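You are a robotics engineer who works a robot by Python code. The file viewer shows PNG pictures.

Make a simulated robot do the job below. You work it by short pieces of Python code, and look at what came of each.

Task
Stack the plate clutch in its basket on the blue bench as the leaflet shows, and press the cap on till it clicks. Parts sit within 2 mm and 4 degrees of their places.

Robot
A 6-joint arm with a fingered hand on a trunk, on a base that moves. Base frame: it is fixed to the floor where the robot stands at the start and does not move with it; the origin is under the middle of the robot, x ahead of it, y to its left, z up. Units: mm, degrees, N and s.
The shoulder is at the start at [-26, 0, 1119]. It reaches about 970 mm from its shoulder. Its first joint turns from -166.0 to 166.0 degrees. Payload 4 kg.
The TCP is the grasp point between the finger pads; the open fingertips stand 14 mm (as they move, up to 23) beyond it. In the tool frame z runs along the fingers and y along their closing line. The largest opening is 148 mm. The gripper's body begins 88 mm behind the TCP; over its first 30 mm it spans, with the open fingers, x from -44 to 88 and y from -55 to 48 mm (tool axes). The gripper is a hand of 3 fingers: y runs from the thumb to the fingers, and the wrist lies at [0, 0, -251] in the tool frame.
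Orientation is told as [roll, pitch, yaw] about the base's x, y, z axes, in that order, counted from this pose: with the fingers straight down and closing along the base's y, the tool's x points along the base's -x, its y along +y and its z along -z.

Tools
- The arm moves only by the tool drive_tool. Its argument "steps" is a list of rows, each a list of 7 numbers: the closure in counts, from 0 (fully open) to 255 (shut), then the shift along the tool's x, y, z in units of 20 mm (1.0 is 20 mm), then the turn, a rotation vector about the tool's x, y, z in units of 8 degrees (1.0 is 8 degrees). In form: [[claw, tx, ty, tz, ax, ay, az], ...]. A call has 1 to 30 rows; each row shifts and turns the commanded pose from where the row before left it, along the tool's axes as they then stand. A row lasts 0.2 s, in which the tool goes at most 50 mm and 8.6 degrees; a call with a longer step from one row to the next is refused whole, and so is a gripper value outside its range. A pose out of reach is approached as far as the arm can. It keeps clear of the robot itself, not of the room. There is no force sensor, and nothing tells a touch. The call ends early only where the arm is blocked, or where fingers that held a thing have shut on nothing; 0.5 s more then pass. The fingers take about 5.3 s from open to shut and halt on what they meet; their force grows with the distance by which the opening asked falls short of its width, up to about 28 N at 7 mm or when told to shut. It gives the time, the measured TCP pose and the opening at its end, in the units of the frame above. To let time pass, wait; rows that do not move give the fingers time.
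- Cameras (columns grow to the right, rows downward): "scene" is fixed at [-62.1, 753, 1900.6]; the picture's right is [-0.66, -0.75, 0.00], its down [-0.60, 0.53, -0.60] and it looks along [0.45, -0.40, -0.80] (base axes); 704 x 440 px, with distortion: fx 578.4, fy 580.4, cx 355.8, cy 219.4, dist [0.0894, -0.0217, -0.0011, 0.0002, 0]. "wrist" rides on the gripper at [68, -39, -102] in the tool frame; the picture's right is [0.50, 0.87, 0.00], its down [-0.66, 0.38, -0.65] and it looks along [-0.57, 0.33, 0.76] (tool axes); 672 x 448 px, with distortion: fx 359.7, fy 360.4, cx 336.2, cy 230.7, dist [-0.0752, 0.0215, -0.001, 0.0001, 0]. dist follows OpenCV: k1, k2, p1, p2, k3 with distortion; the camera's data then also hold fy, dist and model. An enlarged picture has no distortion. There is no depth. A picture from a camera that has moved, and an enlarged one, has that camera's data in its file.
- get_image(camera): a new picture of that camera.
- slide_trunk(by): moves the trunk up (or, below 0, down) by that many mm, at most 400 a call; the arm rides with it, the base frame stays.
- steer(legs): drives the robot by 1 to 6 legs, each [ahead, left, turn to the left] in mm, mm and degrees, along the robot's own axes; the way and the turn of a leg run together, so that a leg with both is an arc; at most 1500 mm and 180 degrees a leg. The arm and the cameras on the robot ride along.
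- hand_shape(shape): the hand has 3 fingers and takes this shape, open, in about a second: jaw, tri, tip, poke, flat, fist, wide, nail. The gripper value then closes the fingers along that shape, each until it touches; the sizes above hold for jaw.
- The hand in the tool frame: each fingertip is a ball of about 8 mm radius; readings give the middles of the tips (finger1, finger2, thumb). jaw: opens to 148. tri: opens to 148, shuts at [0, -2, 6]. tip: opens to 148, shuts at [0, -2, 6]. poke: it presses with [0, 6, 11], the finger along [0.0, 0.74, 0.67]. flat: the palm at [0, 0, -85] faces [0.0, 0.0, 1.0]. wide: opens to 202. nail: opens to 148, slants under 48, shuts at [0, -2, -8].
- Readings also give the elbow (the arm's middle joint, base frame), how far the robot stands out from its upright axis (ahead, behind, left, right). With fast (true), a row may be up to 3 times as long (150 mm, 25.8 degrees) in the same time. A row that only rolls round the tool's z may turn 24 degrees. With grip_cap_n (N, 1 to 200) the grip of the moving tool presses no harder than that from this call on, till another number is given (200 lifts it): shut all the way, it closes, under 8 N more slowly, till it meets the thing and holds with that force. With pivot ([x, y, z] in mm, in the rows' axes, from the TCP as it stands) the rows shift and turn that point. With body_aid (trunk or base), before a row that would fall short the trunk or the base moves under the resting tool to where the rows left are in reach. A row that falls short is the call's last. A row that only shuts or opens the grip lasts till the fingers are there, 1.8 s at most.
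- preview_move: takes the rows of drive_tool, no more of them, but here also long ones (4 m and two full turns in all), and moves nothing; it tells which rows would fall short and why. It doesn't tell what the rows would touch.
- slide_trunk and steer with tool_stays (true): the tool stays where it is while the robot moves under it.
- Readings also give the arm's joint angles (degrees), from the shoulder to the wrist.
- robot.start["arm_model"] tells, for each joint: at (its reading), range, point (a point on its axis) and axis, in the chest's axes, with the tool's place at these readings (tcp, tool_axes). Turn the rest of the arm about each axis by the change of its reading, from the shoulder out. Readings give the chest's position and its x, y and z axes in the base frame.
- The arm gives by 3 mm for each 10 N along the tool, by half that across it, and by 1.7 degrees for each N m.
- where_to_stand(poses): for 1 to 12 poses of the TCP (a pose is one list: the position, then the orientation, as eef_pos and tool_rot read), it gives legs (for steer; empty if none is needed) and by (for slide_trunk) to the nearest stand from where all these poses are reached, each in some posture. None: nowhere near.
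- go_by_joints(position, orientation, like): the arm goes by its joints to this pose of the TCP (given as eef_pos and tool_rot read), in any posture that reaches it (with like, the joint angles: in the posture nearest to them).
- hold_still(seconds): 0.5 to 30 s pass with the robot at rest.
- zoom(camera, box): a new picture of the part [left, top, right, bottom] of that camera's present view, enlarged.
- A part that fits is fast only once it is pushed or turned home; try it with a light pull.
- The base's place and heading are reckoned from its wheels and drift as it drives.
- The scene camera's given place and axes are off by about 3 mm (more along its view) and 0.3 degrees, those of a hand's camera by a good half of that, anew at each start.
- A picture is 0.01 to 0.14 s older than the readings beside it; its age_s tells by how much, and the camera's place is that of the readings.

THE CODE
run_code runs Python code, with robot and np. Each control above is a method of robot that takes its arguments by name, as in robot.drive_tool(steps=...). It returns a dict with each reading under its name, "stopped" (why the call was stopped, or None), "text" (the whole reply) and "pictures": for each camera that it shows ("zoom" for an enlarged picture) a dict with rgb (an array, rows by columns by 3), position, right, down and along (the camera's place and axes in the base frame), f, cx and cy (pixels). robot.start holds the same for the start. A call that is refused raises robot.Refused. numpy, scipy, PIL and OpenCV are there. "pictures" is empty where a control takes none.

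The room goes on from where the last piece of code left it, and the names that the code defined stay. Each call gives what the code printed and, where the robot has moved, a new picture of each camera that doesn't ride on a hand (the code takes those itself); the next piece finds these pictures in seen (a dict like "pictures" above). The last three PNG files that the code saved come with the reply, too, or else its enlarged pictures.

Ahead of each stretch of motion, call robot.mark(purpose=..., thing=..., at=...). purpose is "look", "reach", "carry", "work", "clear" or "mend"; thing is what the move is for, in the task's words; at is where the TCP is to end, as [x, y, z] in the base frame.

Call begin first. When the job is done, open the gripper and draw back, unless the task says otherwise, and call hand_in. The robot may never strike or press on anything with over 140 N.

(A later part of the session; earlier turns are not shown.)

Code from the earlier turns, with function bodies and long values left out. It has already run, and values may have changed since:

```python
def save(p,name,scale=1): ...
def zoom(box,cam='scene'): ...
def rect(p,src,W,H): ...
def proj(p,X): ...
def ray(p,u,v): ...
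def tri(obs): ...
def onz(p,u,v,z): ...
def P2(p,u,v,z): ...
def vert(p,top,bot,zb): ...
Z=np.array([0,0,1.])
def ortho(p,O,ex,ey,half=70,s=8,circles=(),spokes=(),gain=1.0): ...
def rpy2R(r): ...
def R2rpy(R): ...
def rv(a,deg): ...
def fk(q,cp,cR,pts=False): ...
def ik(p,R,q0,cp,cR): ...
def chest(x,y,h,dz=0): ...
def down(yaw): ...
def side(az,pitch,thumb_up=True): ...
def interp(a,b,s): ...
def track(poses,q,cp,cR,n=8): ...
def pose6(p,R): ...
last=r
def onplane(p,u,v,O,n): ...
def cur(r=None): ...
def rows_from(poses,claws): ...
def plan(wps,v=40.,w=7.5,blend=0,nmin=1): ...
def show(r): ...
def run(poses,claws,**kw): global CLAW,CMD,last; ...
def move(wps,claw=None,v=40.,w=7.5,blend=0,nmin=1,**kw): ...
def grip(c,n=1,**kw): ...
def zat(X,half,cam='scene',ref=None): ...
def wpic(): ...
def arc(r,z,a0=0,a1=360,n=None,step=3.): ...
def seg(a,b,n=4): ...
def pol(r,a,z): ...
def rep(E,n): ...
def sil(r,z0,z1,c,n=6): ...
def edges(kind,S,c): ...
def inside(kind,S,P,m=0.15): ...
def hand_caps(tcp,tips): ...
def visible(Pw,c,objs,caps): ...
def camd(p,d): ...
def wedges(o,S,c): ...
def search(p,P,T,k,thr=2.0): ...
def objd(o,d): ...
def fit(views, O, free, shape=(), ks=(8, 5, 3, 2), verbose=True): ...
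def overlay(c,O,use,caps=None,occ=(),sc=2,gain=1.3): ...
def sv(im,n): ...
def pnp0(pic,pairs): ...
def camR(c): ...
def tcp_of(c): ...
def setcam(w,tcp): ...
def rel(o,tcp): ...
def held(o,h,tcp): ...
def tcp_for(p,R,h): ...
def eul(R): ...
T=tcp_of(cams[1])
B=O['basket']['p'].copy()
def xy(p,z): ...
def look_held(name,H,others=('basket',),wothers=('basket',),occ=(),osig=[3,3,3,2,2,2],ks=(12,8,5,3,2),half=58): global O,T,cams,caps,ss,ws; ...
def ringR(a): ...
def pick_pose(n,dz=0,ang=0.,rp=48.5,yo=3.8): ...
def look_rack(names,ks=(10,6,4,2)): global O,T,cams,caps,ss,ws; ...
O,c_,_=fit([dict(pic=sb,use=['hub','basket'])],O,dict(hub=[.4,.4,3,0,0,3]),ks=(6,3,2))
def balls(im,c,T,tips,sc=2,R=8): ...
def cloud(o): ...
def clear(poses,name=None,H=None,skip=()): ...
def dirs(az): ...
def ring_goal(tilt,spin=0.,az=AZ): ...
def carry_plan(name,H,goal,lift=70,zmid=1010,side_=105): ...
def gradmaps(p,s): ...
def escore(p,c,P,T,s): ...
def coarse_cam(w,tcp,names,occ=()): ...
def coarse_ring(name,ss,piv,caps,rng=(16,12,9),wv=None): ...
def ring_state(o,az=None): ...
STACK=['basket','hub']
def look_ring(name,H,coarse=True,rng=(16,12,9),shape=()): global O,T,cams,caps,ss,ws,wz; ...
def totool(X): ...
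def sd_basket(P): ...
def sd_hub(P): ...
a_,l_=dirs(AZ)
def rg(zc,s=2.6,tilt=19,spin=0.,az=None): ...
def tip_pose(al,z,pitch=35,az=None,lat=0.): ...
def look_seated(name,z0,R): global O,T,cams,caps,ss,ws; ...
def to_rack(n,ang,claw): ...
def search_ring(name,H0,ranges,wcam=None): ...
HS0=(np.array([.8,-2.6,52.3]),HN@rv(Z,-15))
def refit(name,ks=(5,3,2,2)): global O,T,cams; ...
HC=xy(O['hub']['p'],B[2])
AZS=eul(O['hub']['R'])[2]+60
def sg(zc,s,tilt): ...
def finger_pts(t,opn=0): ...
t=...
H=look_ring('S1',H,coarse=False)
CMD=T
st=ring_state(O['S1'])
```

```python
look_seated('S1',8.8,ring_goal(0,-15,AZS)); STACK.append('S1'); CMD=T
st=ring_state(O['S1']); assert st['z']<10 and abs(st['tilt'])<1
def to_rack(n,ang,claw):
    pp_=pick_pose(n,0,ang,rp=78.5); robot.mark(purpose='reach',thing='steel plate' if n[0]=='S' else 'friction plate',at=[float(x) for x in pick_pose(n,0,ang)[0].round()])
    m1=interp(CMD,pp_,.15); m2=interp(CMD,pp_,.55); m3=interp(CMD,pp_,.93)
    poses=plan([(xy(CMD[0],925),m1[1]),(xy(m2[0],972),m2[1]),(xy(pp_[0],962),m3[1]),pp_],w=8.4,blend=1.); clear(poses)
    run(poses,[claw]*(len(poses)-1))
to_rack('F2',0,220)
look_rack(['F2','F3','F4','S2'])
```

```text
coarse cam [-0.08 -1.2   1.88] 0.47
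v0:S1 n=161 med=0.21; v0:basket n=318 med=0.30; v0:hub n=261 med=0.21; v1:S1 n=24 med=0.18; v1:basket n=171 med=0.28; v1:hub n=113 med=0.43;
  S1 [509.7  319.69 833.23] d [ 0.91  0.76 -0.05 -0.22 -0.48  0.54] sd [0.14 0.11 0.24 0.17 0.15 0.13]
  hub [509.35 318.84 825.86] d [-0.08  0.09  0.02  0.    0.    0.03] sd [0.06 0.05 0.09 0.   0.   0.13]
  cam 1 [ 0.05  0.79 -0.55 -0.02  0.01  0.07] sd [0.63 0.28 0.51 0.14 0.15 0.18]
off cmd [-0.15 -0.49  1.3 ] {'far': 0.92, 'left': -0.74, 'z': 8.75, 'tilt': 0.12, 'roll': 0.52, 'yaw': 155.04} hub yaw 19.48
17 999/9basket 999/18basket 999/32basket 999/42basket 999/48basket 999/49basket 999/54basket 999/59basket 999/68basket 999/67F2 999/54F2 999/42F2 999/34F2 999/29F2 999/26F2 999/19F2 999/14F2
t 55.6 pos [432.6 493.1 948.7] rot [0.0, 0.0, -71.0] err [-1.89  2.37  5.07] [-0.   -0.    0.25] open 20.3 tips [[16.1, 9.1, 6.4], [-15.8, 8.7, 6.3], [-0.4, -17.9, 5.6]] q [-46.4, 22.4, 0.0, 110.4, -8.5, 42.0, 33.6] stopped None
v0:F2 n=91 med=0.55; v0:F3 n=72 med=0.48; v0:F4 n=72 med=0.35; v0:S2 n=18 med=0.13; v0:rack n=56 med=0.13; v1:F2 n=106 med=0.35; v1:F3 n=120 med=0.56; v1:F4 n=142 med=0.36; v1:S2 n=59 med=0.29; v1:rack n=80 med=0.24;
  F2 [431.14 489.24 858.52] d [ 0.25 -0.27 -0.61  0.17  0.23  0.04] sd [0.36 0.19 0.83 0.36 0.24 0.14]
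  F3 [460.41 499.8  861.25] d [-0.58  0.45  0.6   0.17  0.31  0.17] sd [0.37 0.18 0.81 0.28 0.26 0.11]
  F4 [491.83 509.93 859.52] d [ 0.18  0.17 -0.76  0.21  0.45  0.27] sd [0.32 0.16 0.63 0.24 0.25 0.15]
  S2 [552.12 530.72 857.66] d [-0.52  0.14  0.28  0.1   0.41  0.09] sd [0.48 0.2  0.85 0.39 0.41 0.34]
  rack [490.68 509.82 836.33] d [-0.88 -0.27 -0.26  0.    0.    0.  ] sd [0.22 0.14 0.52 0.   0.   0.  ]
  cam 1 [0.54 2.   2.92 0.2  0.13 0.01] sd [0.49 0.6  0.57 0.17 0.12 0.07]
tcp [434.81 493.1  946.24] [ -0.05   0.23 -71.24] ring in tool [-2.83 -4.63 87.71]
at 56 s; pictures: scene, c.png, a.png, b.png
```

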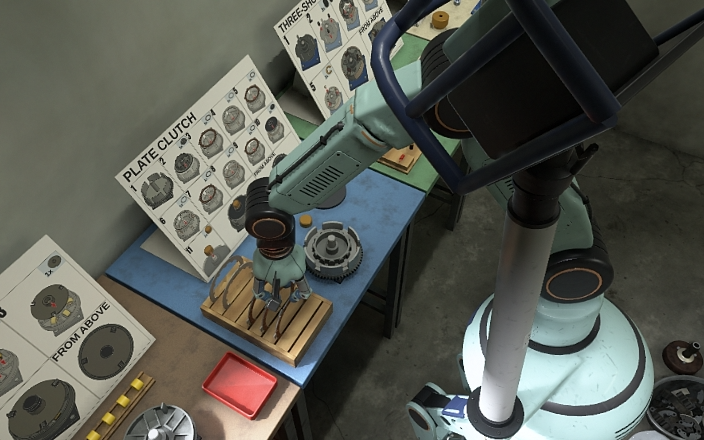

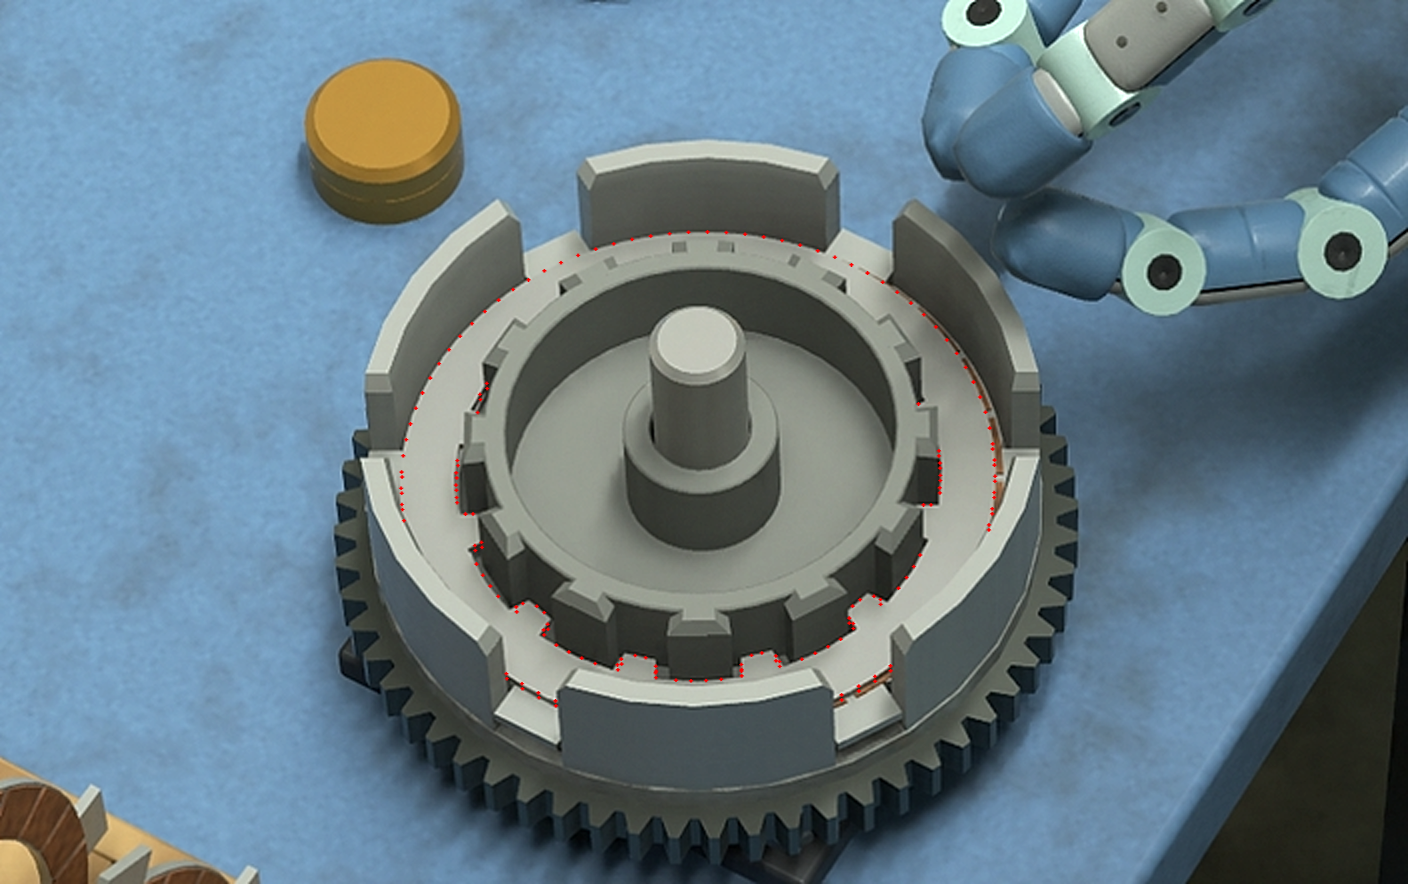

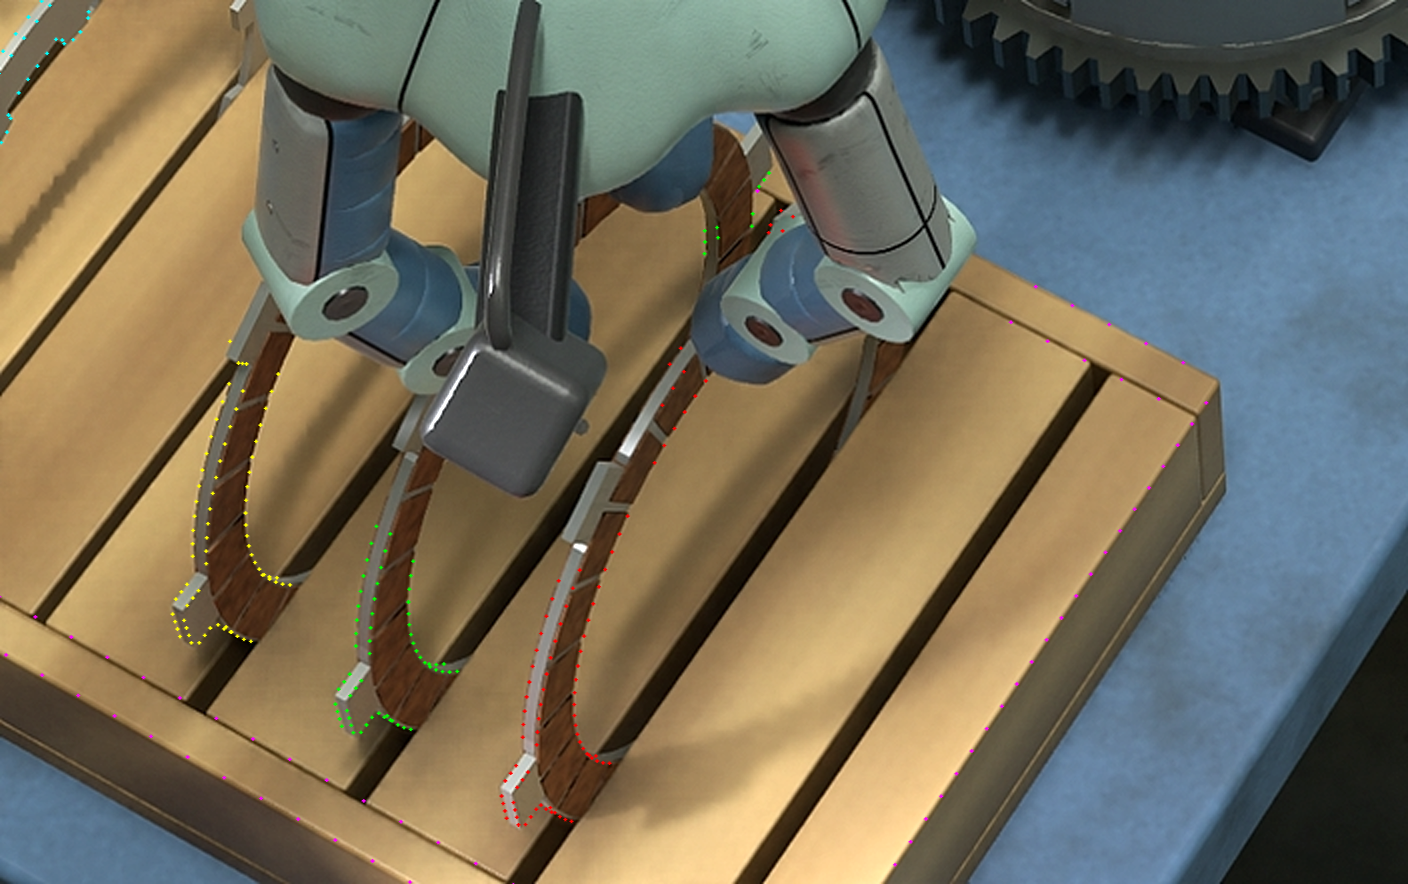

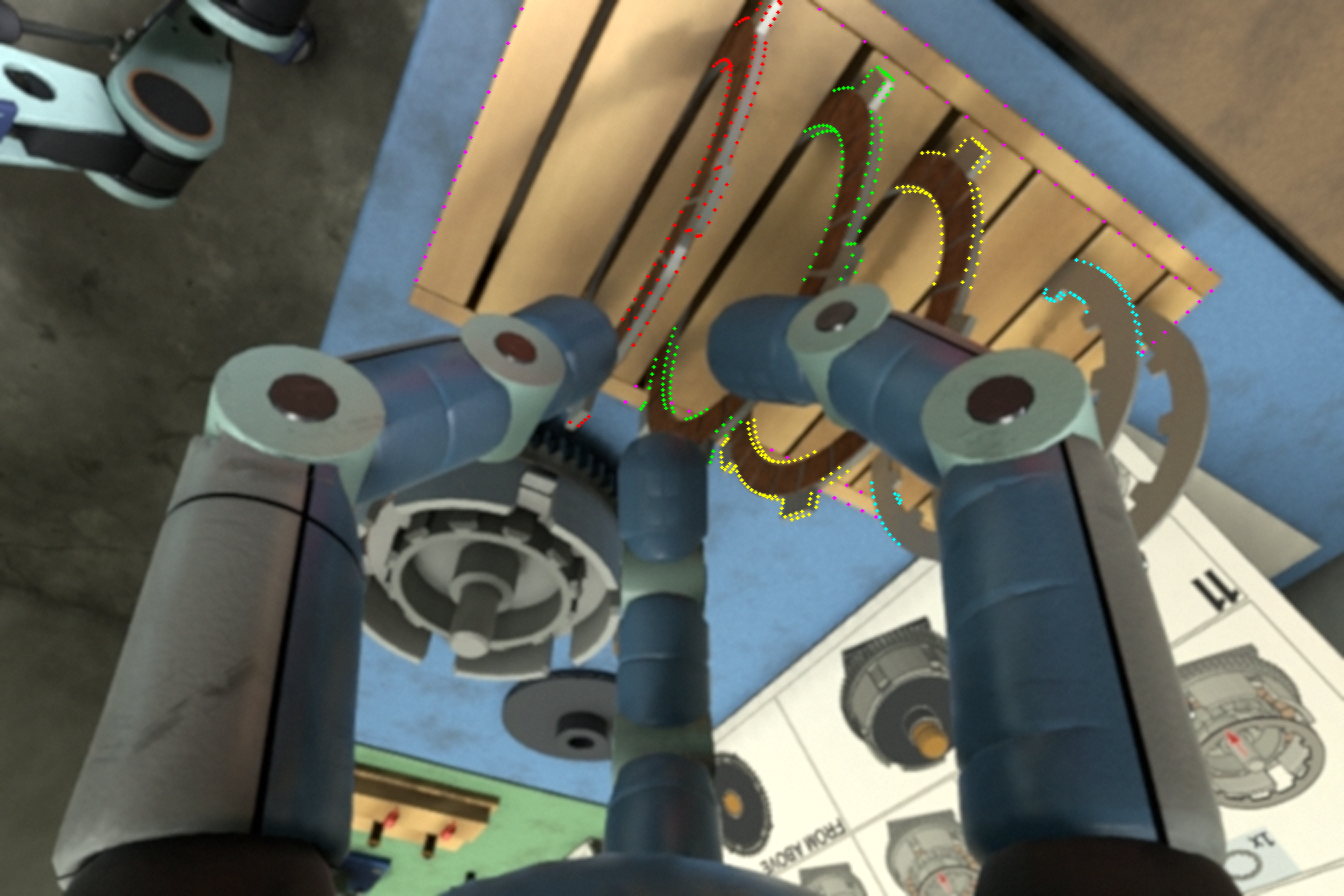

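```python
def pick_and_carry(n,ang,others,hover=72,tilt=10,rp=49.):
    global CMD,H,AZS,HC
    CMD=T
    move([pick_pose(n,0,ang,rp=rp+17,yo=3.5),pick_pose(n,0,ang,rp=rp,yo=3.2)],v=14)
    grip(255,grip_cap_n=12)
    look_rack([n]+others,ks=(6,4,2)); CMD=T; H=rel(O[n],T)
    assert abs(H[0][2]-53.5)<3 and abs(H[0][1]+3)<2.5 and last['opening']<12
    AZS=eul(O['hub']['R'])[2]+60; HC=xy(O['hub']['p'],B[2])
    goal=tcp_for(B+hover*Z+7*a_,ring_goal(tilt) if n[0]=='F' else ring_goal(tilt,-15,AZS),H)
    poses=carry_plan(n,H,goal,**(dict(lift=75,zmid=1025,side_=120) if n[0]=='S' else {})); clear(poses,n,H)
    robot.mark(purpose='carry',thing='steel plate' if n[0]=='S' else 'friction plate',at=[501,272,877])
    run(poses,[255]*(len(poses)-1))
    H=look_ring(n,H,rng=(18,15,4.5)); CMD=T
    print('tips in ring',(np.array(last['fingertips'])-H[0])@H[1])
pick_and_carry('F2',0,['F3','F4'])
```

```text
t 56.9 pos [431.  490.5 916.7] rot [0.0, 0.0, -71.1] err [-3.17  0.24  3.18] [0.   0.   0.15] open 20.3 tips [[16.1, 9.1, 6.4], [-15.8, 8.7, 6.3], [-0.4, -17.9, 5.6]] q [-45.8, 25.6, 0.0, 111.8, -9.2, 37.3, 34.1] stopped None
t 58.6 pos [431.  490.4 916.7] rot [0.0, 0.0, -71.0] err [-3.17  0.14  3.18] [0.   0.   0.25] open 2.4 tips [[5.4, 5.7, 3.6], [-4.4, 4.3, 5.0], [0.0, -8.8, 6.2]] q [-45.8, 25.6, 0.0, 111.9, -9.2, 37.3, 34.1] stopped None
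v0:F2 n=53 med=0.56; v0:F3 n=57 med=0.39; v0:F4 n=77 med=0.31; v0:rack n=56 med=0.10; v1:F2 n=112 med=0.47; v1:F3 n=86 med=0.50; v1:F4 n=128 med=0.57; v1:rack n=77 med=0.32;
  F2 [431.68 489.42 859.73] d [ 0.54  0.18  1.21 -0.32  0.6  -0.26] sd [0.36 0.18 0.73 0.28 0.27 0.22]
  F3 [461.27 499.75 859.9 ] d [ 0.86 -0.05 -1.35  0.2   0.19  0.41] sd [0.46 0.19 0.81 0.29 0.31 0.29]
  F4 [491.57 510.1  860.33] d [-0.26  0.17  0.81  0.13 -0.24  0.14] sd [0.35 0.17 0.61 0.22 0.24 0.22]
  rack [490.53 509.88 836.65] d [-0.15  0.07  0.32  0.    0.    0.  ] sd [0.22 0.14 0.53 0.   0.   0.  ]
  cam 1 [-0.35 -0.32  1.03  0.29  0.17  0.02] sd [0.44 0.51 0.55 0.18 0.12 0.08]
tcp [433.54 490.48 914.12] [ -0.06   0.33 -71.23] ring in tool [-0.72 -2.04 54.39]
21 1rack/6F3 1rack/17F3 15rack/37F3 28F3/56F3 28F3/67F3 28F3/80F3 29F3/96F3 30F3/107F3 30F3/104basket 30F3/95basket 32F3/87basket 36F3/80basket 42F3/75basket 49F3/71basket 56basket/69basket 56basket/67basket 56basket/64basket 52basket/53basket 43basket/36basket 36basket/25basket 32basket/19basket
t 63.2 pos [498.2 270.9 908.9] rot [-79.0, -0.2, 169.7] err [-2.72 -1.84  4.48] [-0.49 -0.14  0.4 ] open 2.4 tips [[6.0, 2.6, 3.4], [-6.3, 3.1, 4.6], [0.4, -9.7, 7.2]] q [19.6, 48.0, 0.0, 123.3, 81.0, 81.8, 1.1] stopped None
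coarse cam [ 0.68 -3.45 -2.15] 0.41
coarse ring [ 4.12 -0.02  1.29  0.81 -3.91] -0.71
v0:F2 n=304 med=0.35; v0:basket n=284 med=0.33; v0:hub n=239 med=0.26; v1:F2 n=208 med=0.40; v1:basket n=127 med=0.26; v1:hub n=95 med=0.32; v1:cap n=24 med=0.25;
  F2 [510.05 319.82 895.4 ] d [-1.34  0.81  2.17  0.02  0.51 -0.15] sd [0.07 0.06 0.1  0.11 0.07 0.06]
  hub [509.35 318.87 825.84] d [ 0.    0.03 -0.02  0.    0.    0.04] sd [0.06 0.06 0.08 0.   0.   0.14]
  cam 1 [-0.25  0.49  2.54 -0.57 -0.07 -0.09] sd [0.31 0.22 0.31 0.1  0.06 0.1 ]
tcp [501.59 269.3  903.71] off cmd [ 0.67 -3.44 -0.71] in hand [-1.12 -1.69 51.85] [-3.12 -0.77  0.55] {'far': 1.12, 'left': -1.06, 'z': 70.92, 'tilt': 14.2, 'roll': -0.5, 'yaw': 170.0} hub yaw 19.52
tips in ring [[-6.49 48.24 -6.87]
 [ 5.79 46.85 -7.38]
 [-0.86 45.04  5.58]]
at 63 s; pictures: scene, a.png, b.png
```

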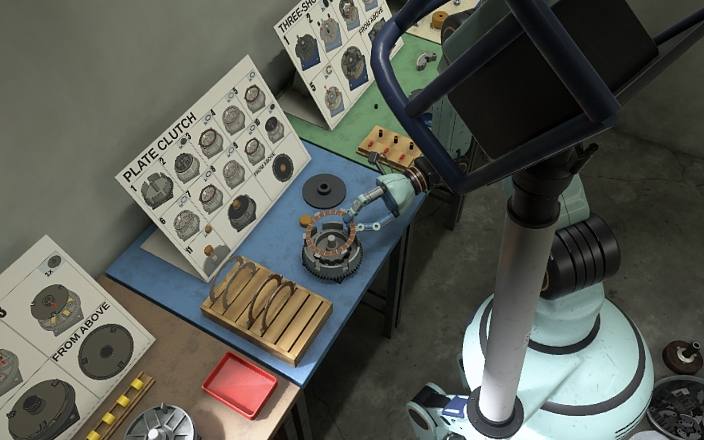

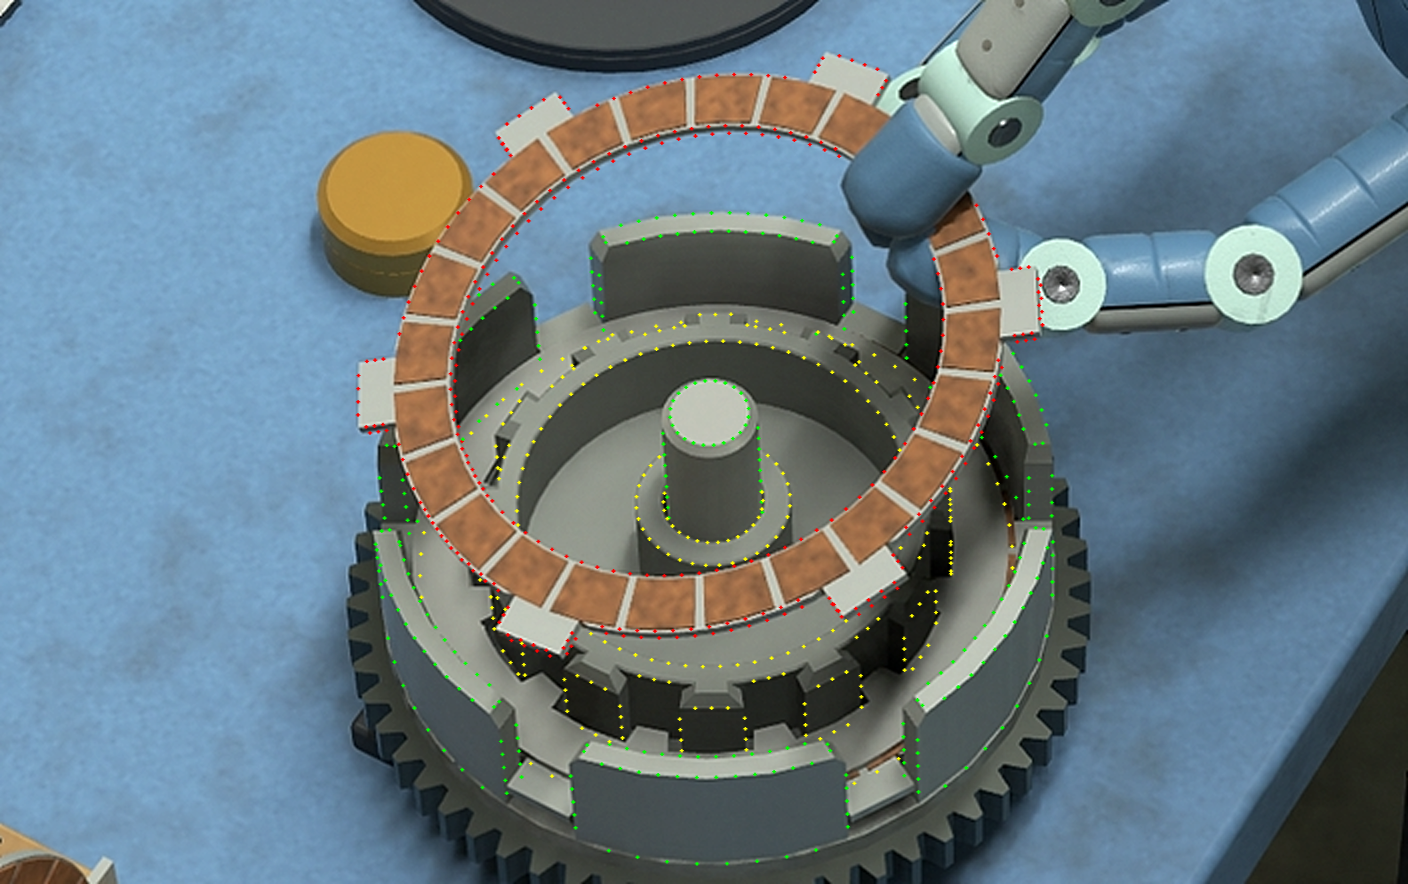

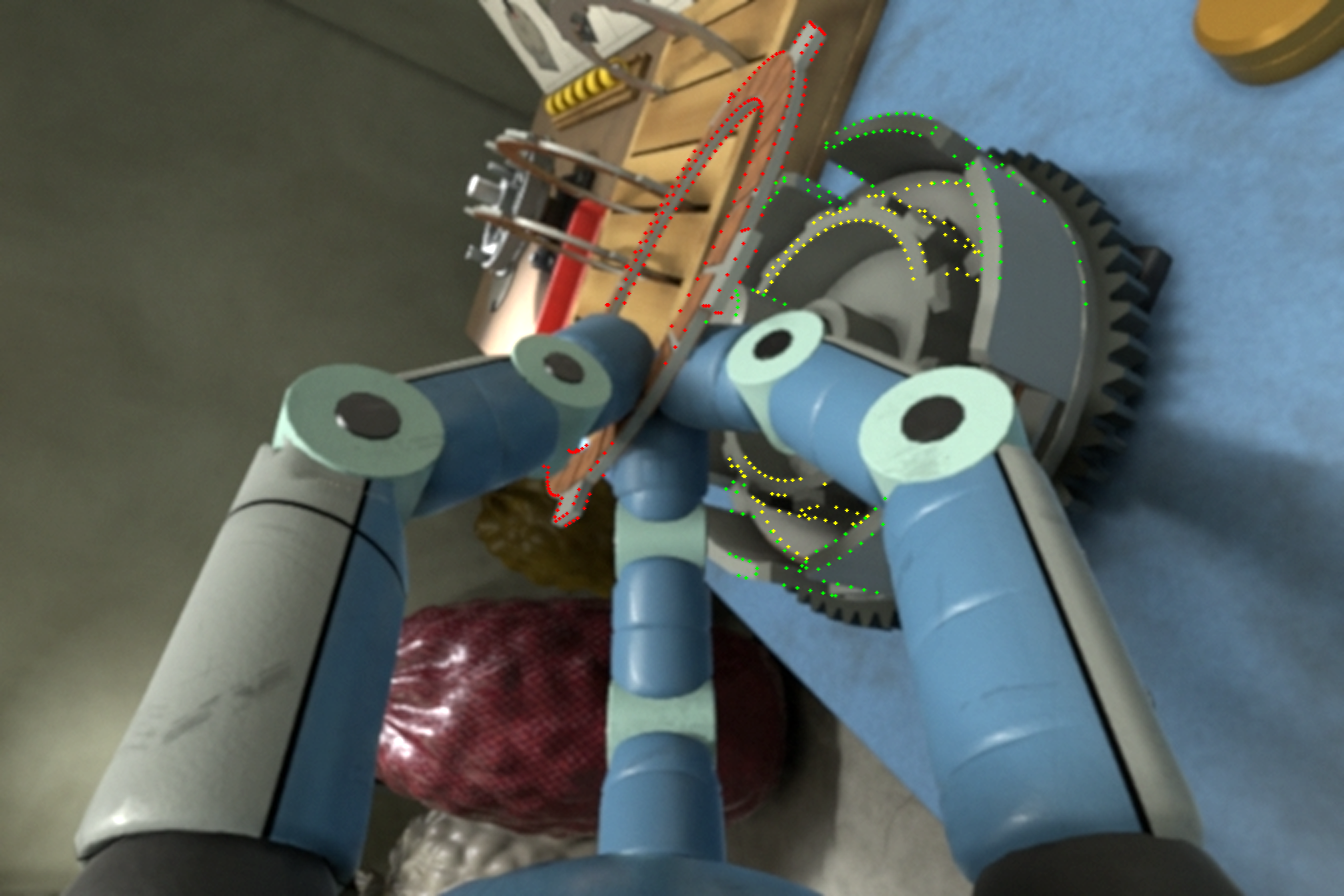

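```python
def table(n,tilts,zcs,ss_):
  for tilt in tilts:
    for zc in zcs:
      row=[]
      for s in ss_:
        t=rg(zc,s,tilt) if n[0]=='F' else sg(zc,s,tilt); P=cloud(held(O[n],H,t)); row.append(f"s{s}: {sd_basket(P).min():.1f}/{sd_hub(P).min():.1f}")
      t=rg(zc,2,tilt) if n[0]=='F' else sg(zc,3,tilt)
      print(tilt,zc,row,'low',(P[:,2].min()-B[2]).round(1),'tcp z',(t[0][2]-B[2]).round(1),'fing',(sd_basket(finger_pts(t,0)).min()-9.5).round(1),(sd_basket(finger_pts(t,3)).min()-9.5).round(1))
table('F2',(16,18,20),(33,35,37),(1,2,3))
```

```text
16 33 ['s1: 0.0/0.4', 's2: 0.5/1.1', 's3: 0.0/1.8'] low 16.5 tcp z 42.9 fing -3.7 -4.6
16 35 ['s1: 0.0/0.5', 's2: 0.5/1.1', 's3: 0.0/2.1'] low 18.5 tcp z 44.9 fing -1.8 -2.7
16 37 ['s1: 0.0/1.3', 's2: 0.5/1.9', 's3: 0.0/2.7'] low 20.5 tcp z 46.9 fing 0.1 -0.8
18 33 ['s1: -0.2/-0.0', 's2: 0.3/0.7', 's3: 0.3/1.6'] low 14.7 tcp z 44.7 fing -1.7 -2.5
18 35 ['s1: -0.2/-0.0', 's2: 0.3/0.7', 's3: 0.3/1.6'] low 16.7 tcp z 46.7 fing 0.3 -0.7
18 37 ['s1: -0.2/0.0', 's2: 0.3/0.7', 's3: 0.3/1.6'] low 18.7 tcp z 48.7 fing 2.3 1.3
20 33 ['s1: -0.5/-0.6', 's2: -0.0/0.4', 's3: 0.5/1.1'] low 12.9 tcp z 46.5 fing 0.4 -0.5
20 35 ['s1: -0.5/-0.6', 's2: -0.0/0.4', 's3: 0.5/1.1'] low 14.9 tcp z 48.5 fing 2.4 1.4
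20 37 ['s1: -0.5/-0.6', 's2: -0.0/0.4', 's3: 0.5/1.1'] low 16.9 tcp z 50.5 fing 4.4 3.4
at 63 s; pictures: none, as the robot has not moved
```

```python
def place(n,zc,s,tilt,zv,claw=238):
    global CMD,H
    g=rg if n[0]=='F' else sg; nm='steel plate' if n[0]=='S' else 'friction plate'
    move([g(zv,s,tilt),g(zc,s,tilt)],v=9,w=5)
    H=look_ring(n,H,rng=(2,3,1.5)); CMD=T; st=ring_state(O[n])
    if abs(st['far']-s)<1.6 and abs(st['left']+.3)<1.5 and st['z']<zc+1.8 and abs(st['tilt']-tilt)<2:
        grip(claw)
        robot.mark(purpose='clear',thing=nm,at=[float(x) for x in (CMD[0]-28*a_).round()])
        move([(CMD[0]-28*a_,CMD[1])],v=7)
        s_=zat(B+20*Z,58); save(s_,'b.png',2); w_=wpic(); save(w_,'c.png',2)
    else: print('NOT RELEASED')
place('F2',34.5,2.3,18.5,50)
```

```text
t 64.9 pos [497.6 275.1 874.4] rot [-75.0, 0.5, 168.5] err [-2.25  3.48  3.28] [0.4  0.01 0.36] open 3.1 tips [[5.5, 1.9, 4.0], [-6.7, 2.3, 5.6], [0.6, -10.4, 6.5]] q [18.7, 50.4, 0.0, 123.5, 83.7, 77.3, -2.2] stopped None
coarse cam [0. 0. 0.] 0.34
coarse ring [-4.73  0.33  0.16  0.59 -0.84] -0.68
v0:F2 n=294 med=0.31; v0:basket n=225 med=0.33; v0:hub n=208 med=0.23; v1:F2 n=190 med=0.37; v1:basket n=137 med=0.34; v1:hub n=52 med=0.41;
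  F2 [509.27 321.35 863.19] d [-0.12  0.06 -0.04  0.02  0.42 -0.11] sd [0.06 0.05 0.08 0.1  0.09 0.07]
  hub [509.42 318.75 825.83] d [ 0.07 -0.12 -0.    0.    0.   -0.03] sd [0.06 0.05 0.08 0.   0.   0.18]
  cam 1 [-0.15  0.18 -1.48  0.35  0.06 -0.14] sd [0.4  0.18 0.33 0.1  0.1  0.14]
tcp [499.89 272.31 870.32] off cmd [ 0.04  0.7  -0.8 ] in hand [-1.08 -6.08 50.05] [ 1.22 -1.06  0.49] {'far': 2.46, 'left': 0.0, 'z': 38.7, 'tilt': 13.83, 'roll': -0.11, 'yaw': 168.94} hub yaw 19.48
NOT RELEASED
at 65 s; pictures: scene, a.png, b.png
```

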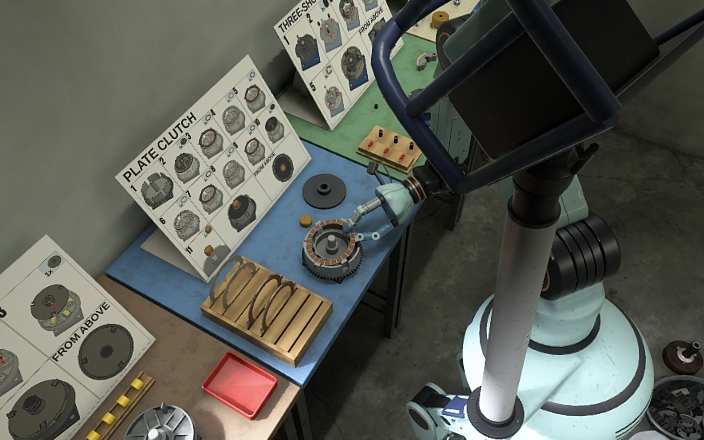

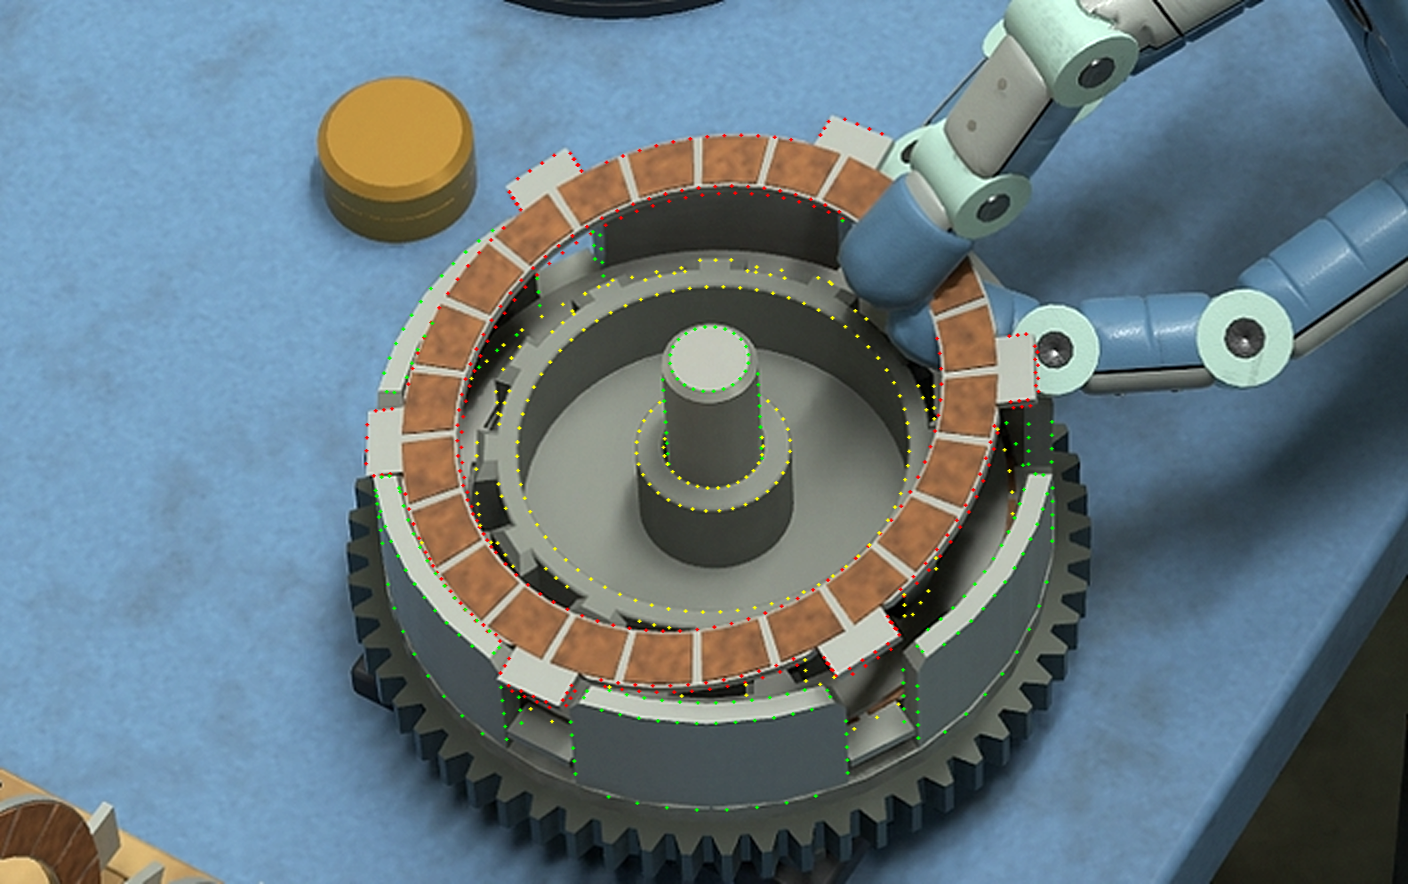

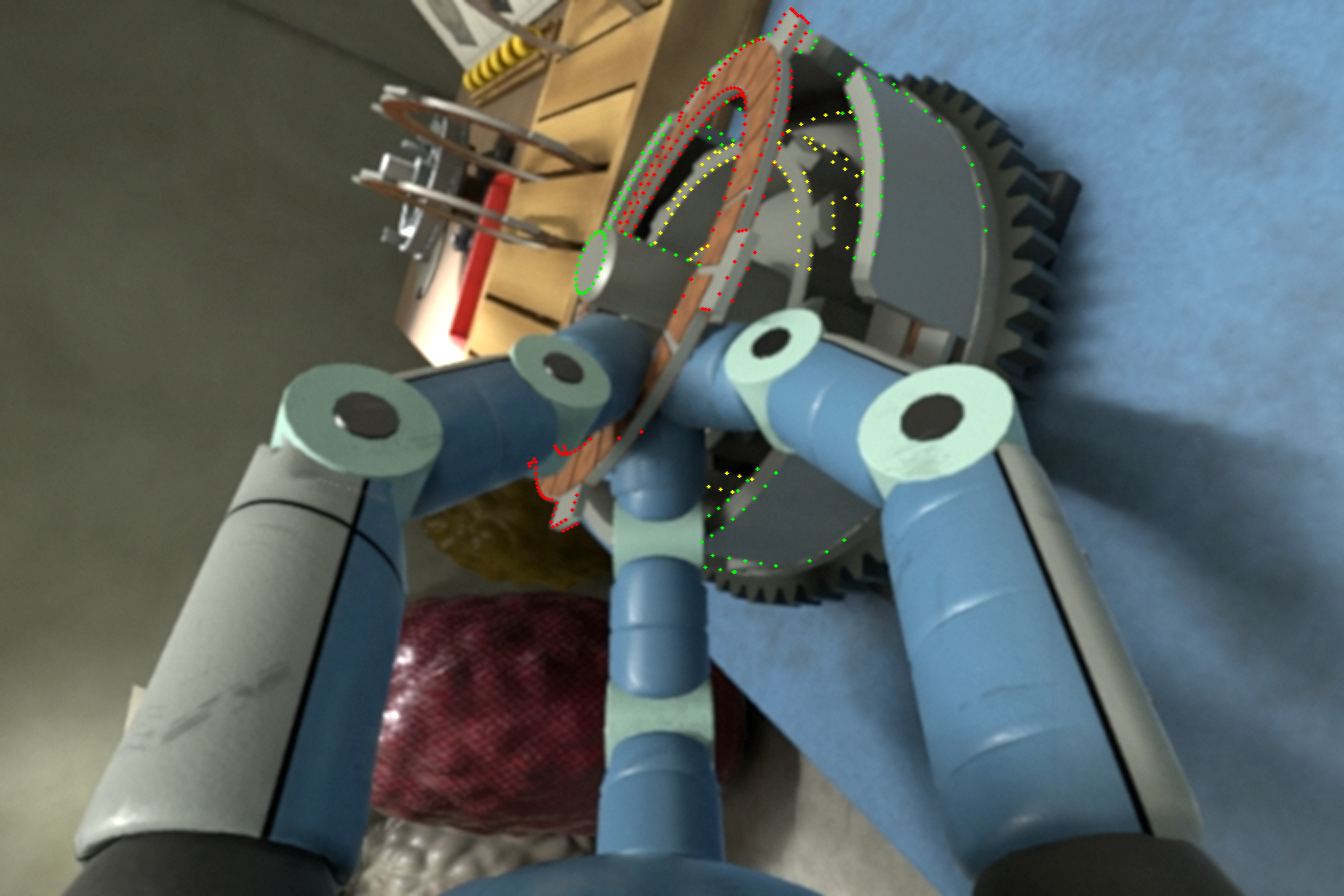

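```python
move([(CMD[0]-1.5*a_+.5*Z,CMD[1])],v=8)
H=look_ring('F2',H,rng=(6,3,1.5)); CMD=T
print('tips in ring',(np.array(last['fingertips'])-H[0])@H[1])
```

```text
t 65.6 pos [497.4 274.9 874.5] rot [-74.9, 0.5, 168.5] err [-2.2   4.06  3.68] [-0.05 -0.03  0.5 ] open 2.3 tips [[7.2, 1.9, 3.4], [-6.7, 2.3, 5.6], [0.9, -11.2, 6.6]] q [18.8, 50.3, 0.0, 123.6, 83.6, 77.3, -2.3] stopped None
coarse cam [-0.04  2.07 -0.83] 0.35
coarse ring [ 0.22  0.93 -0.07  0.14 -0.79] -0.68
v0:F2 n=295 med=0.28; v0:basket n=222 med=0.36; v0:hub n=206 med=0.26; v1:F2 n=202 med=0.38; v1:basket n=133 med=0.34; v1:hub n=53 med=0.36;
  F2 [509.23 321.4  863.09] d [-0.1   0.01 -0.05  0.15  0.47 -0.11] sd [0.06 0.05 0.08 0.1  0.09 0.07]
  hub [509.35 318.87 825.78] d [-0.06  0.13 -0.05  0.    0.    0.02] sd [0.06 0.06 0.08 0.   0.   0.19]
  cam 1 [ 0.1  -0.7   0.48 -0.04 -0.01 -0.01] sd [0.4  0.18 0.33 0.1  0.1  0.14]
tcp [499.68 272.17 870.38] off cmd [ 0.08  1.33 -0.44] in hand [-0.96 -6.03 50.3 ] [ 1.1  -1.    0.08] {'far': 2.51, 'left': 0.05, 'z': 38.61, 'tilt': 14.0, 'roll': 0.32, 'yaw': 168.94} hub yaw 19.5
tips in ring [[-7.33 47.18 -7.03]
 [ 6.53 44.75 -7.46]
 [-1.11 43.62  6.01]]
at 66 s; pictures: scene, a.png, b.png
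```

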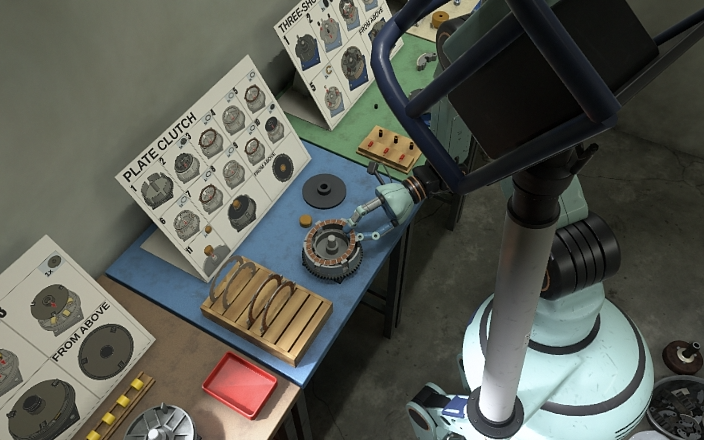

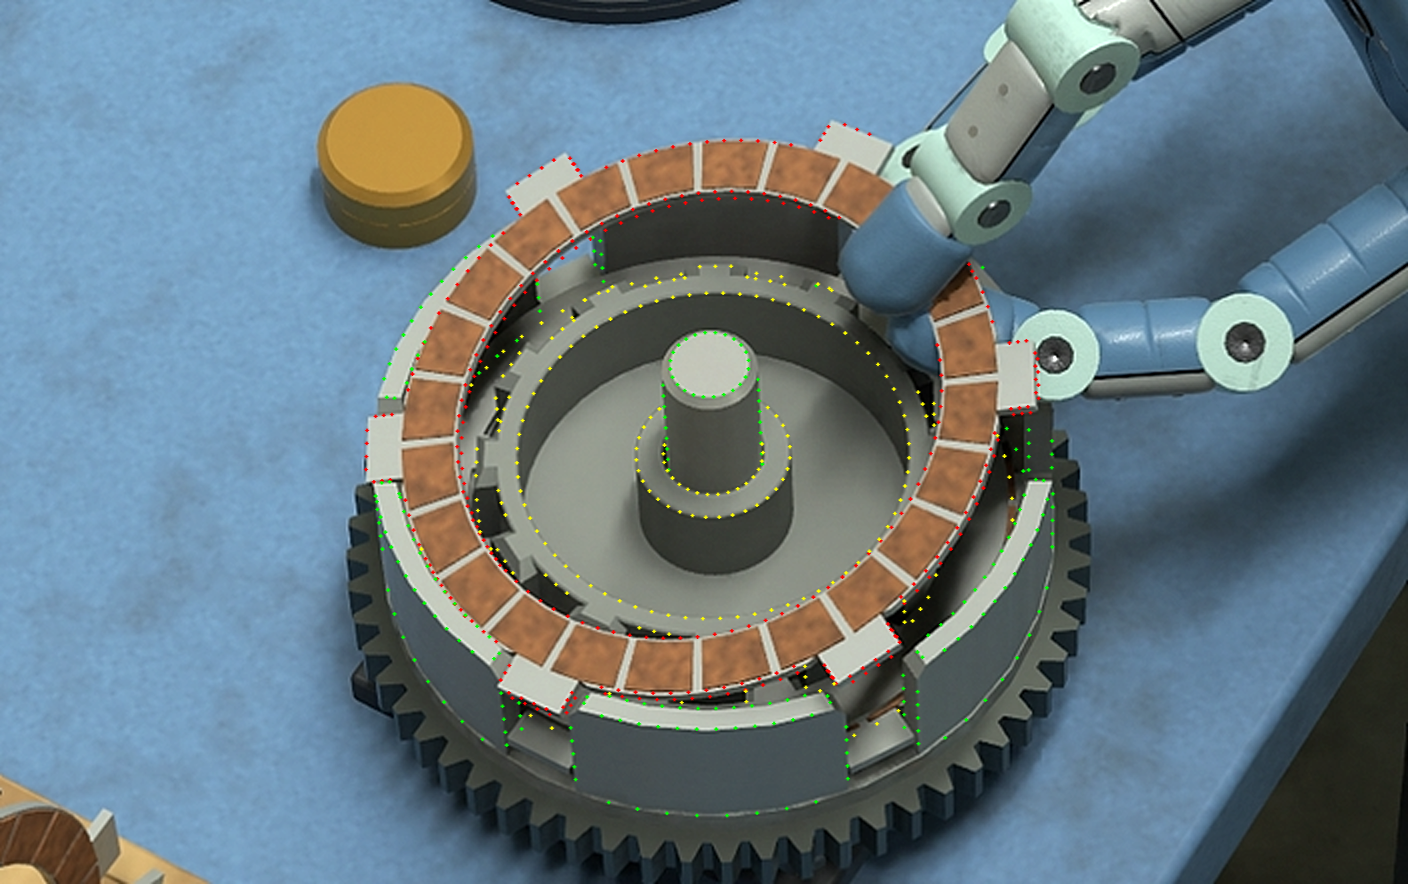

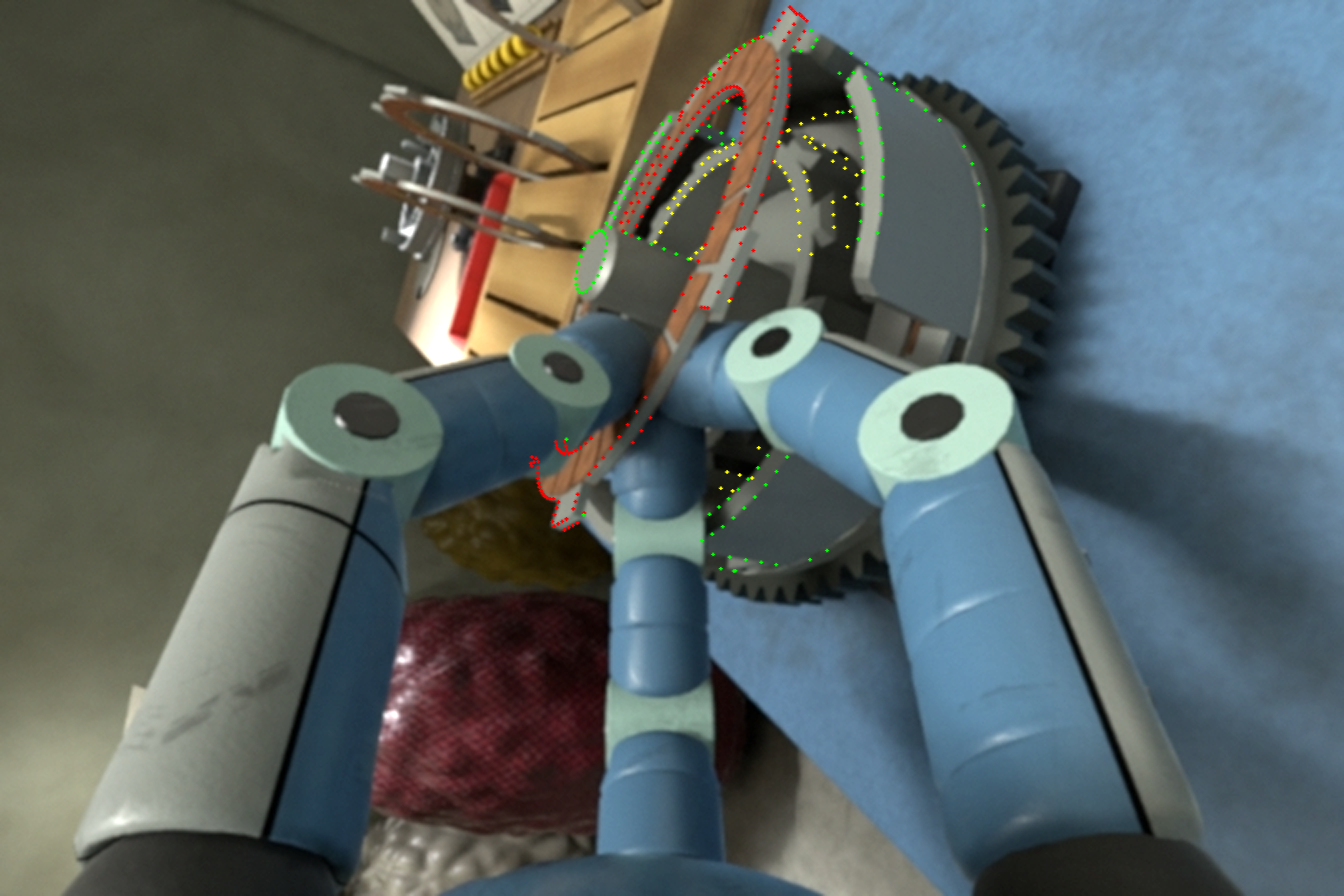

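```python
move([(CMD[0]-1.6*a_+1.5*Z,CMD[1])],v=8)
H=look_ring('F2',H,rng=(6,3,1.5)); CMD=T
print('tips in ring',(np.array(last['fingertips'])-H[0])@H[1])
```

```text
t 66.1 pos [496.9 271.7 876.6] rot [-74.9, 0.5, 168.5] err [-2.47  1.1   4.72] [-0.01 -0.02  0.51] open 1.9 tips [[6.5, 3.6, 3.7], [-4.5, 3.8, 4.9], [0.9, -9.0, 6.1]] q [19.0, 50.1, 0.0, 123.7, 83.3, 77.3, -2.2] stopped None
coarse cam [0. 0. 0.] 0.33
coarse ring [ 0.69 -0.66 -0.29  0.44  1.11] -0.67
v0:F2 n=300 med=0.31; v0:basket n=234 med=0.27; v0:hub n=201 med=0.27; v1:F2 n=198 med=0.29; v1:basket n=143 med=0.31; v1:hub n=59 med=0.40;
  F2 [508.57 319.56 862.44] d [ 0.38 -0.37 -0.95  0.02  0.23 -0.04] sd [0.05 0.05 0.08 0.1  0.09 0.07]
  hub [509.36 318.82 825.78] d [ 0.01 -0.05 -0.01  0.    0.    0.11] sd [0.06 0.06 0.08 0.   0.   0.21]
  cam 1 [-0.29 -0.01  0.24 -0.08 -0.08  0.05] sd [0.34 0.18 0.32 0.1  0.1  0.12]
tcp [499.08 270.46 871.91] off cmd [-0.29 -0.15  0.02] in hand [-0.99 -3.95 50.73] [ 0.43 -0.72  1.08] {'far': 0.57, 'left': 0.34, 'z': 37.96, 'tilt': 14.71, 'roll': -0.57, 'yaw': 168.56} hub yaw 19.61
tips in ring [[-7.02 47.18 -7.07]
 [ 3.96 45.84 -7.46]
 [-1.24 44.61  5.42]]
at 66 s; pictures: scene, a.png, b.png
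```

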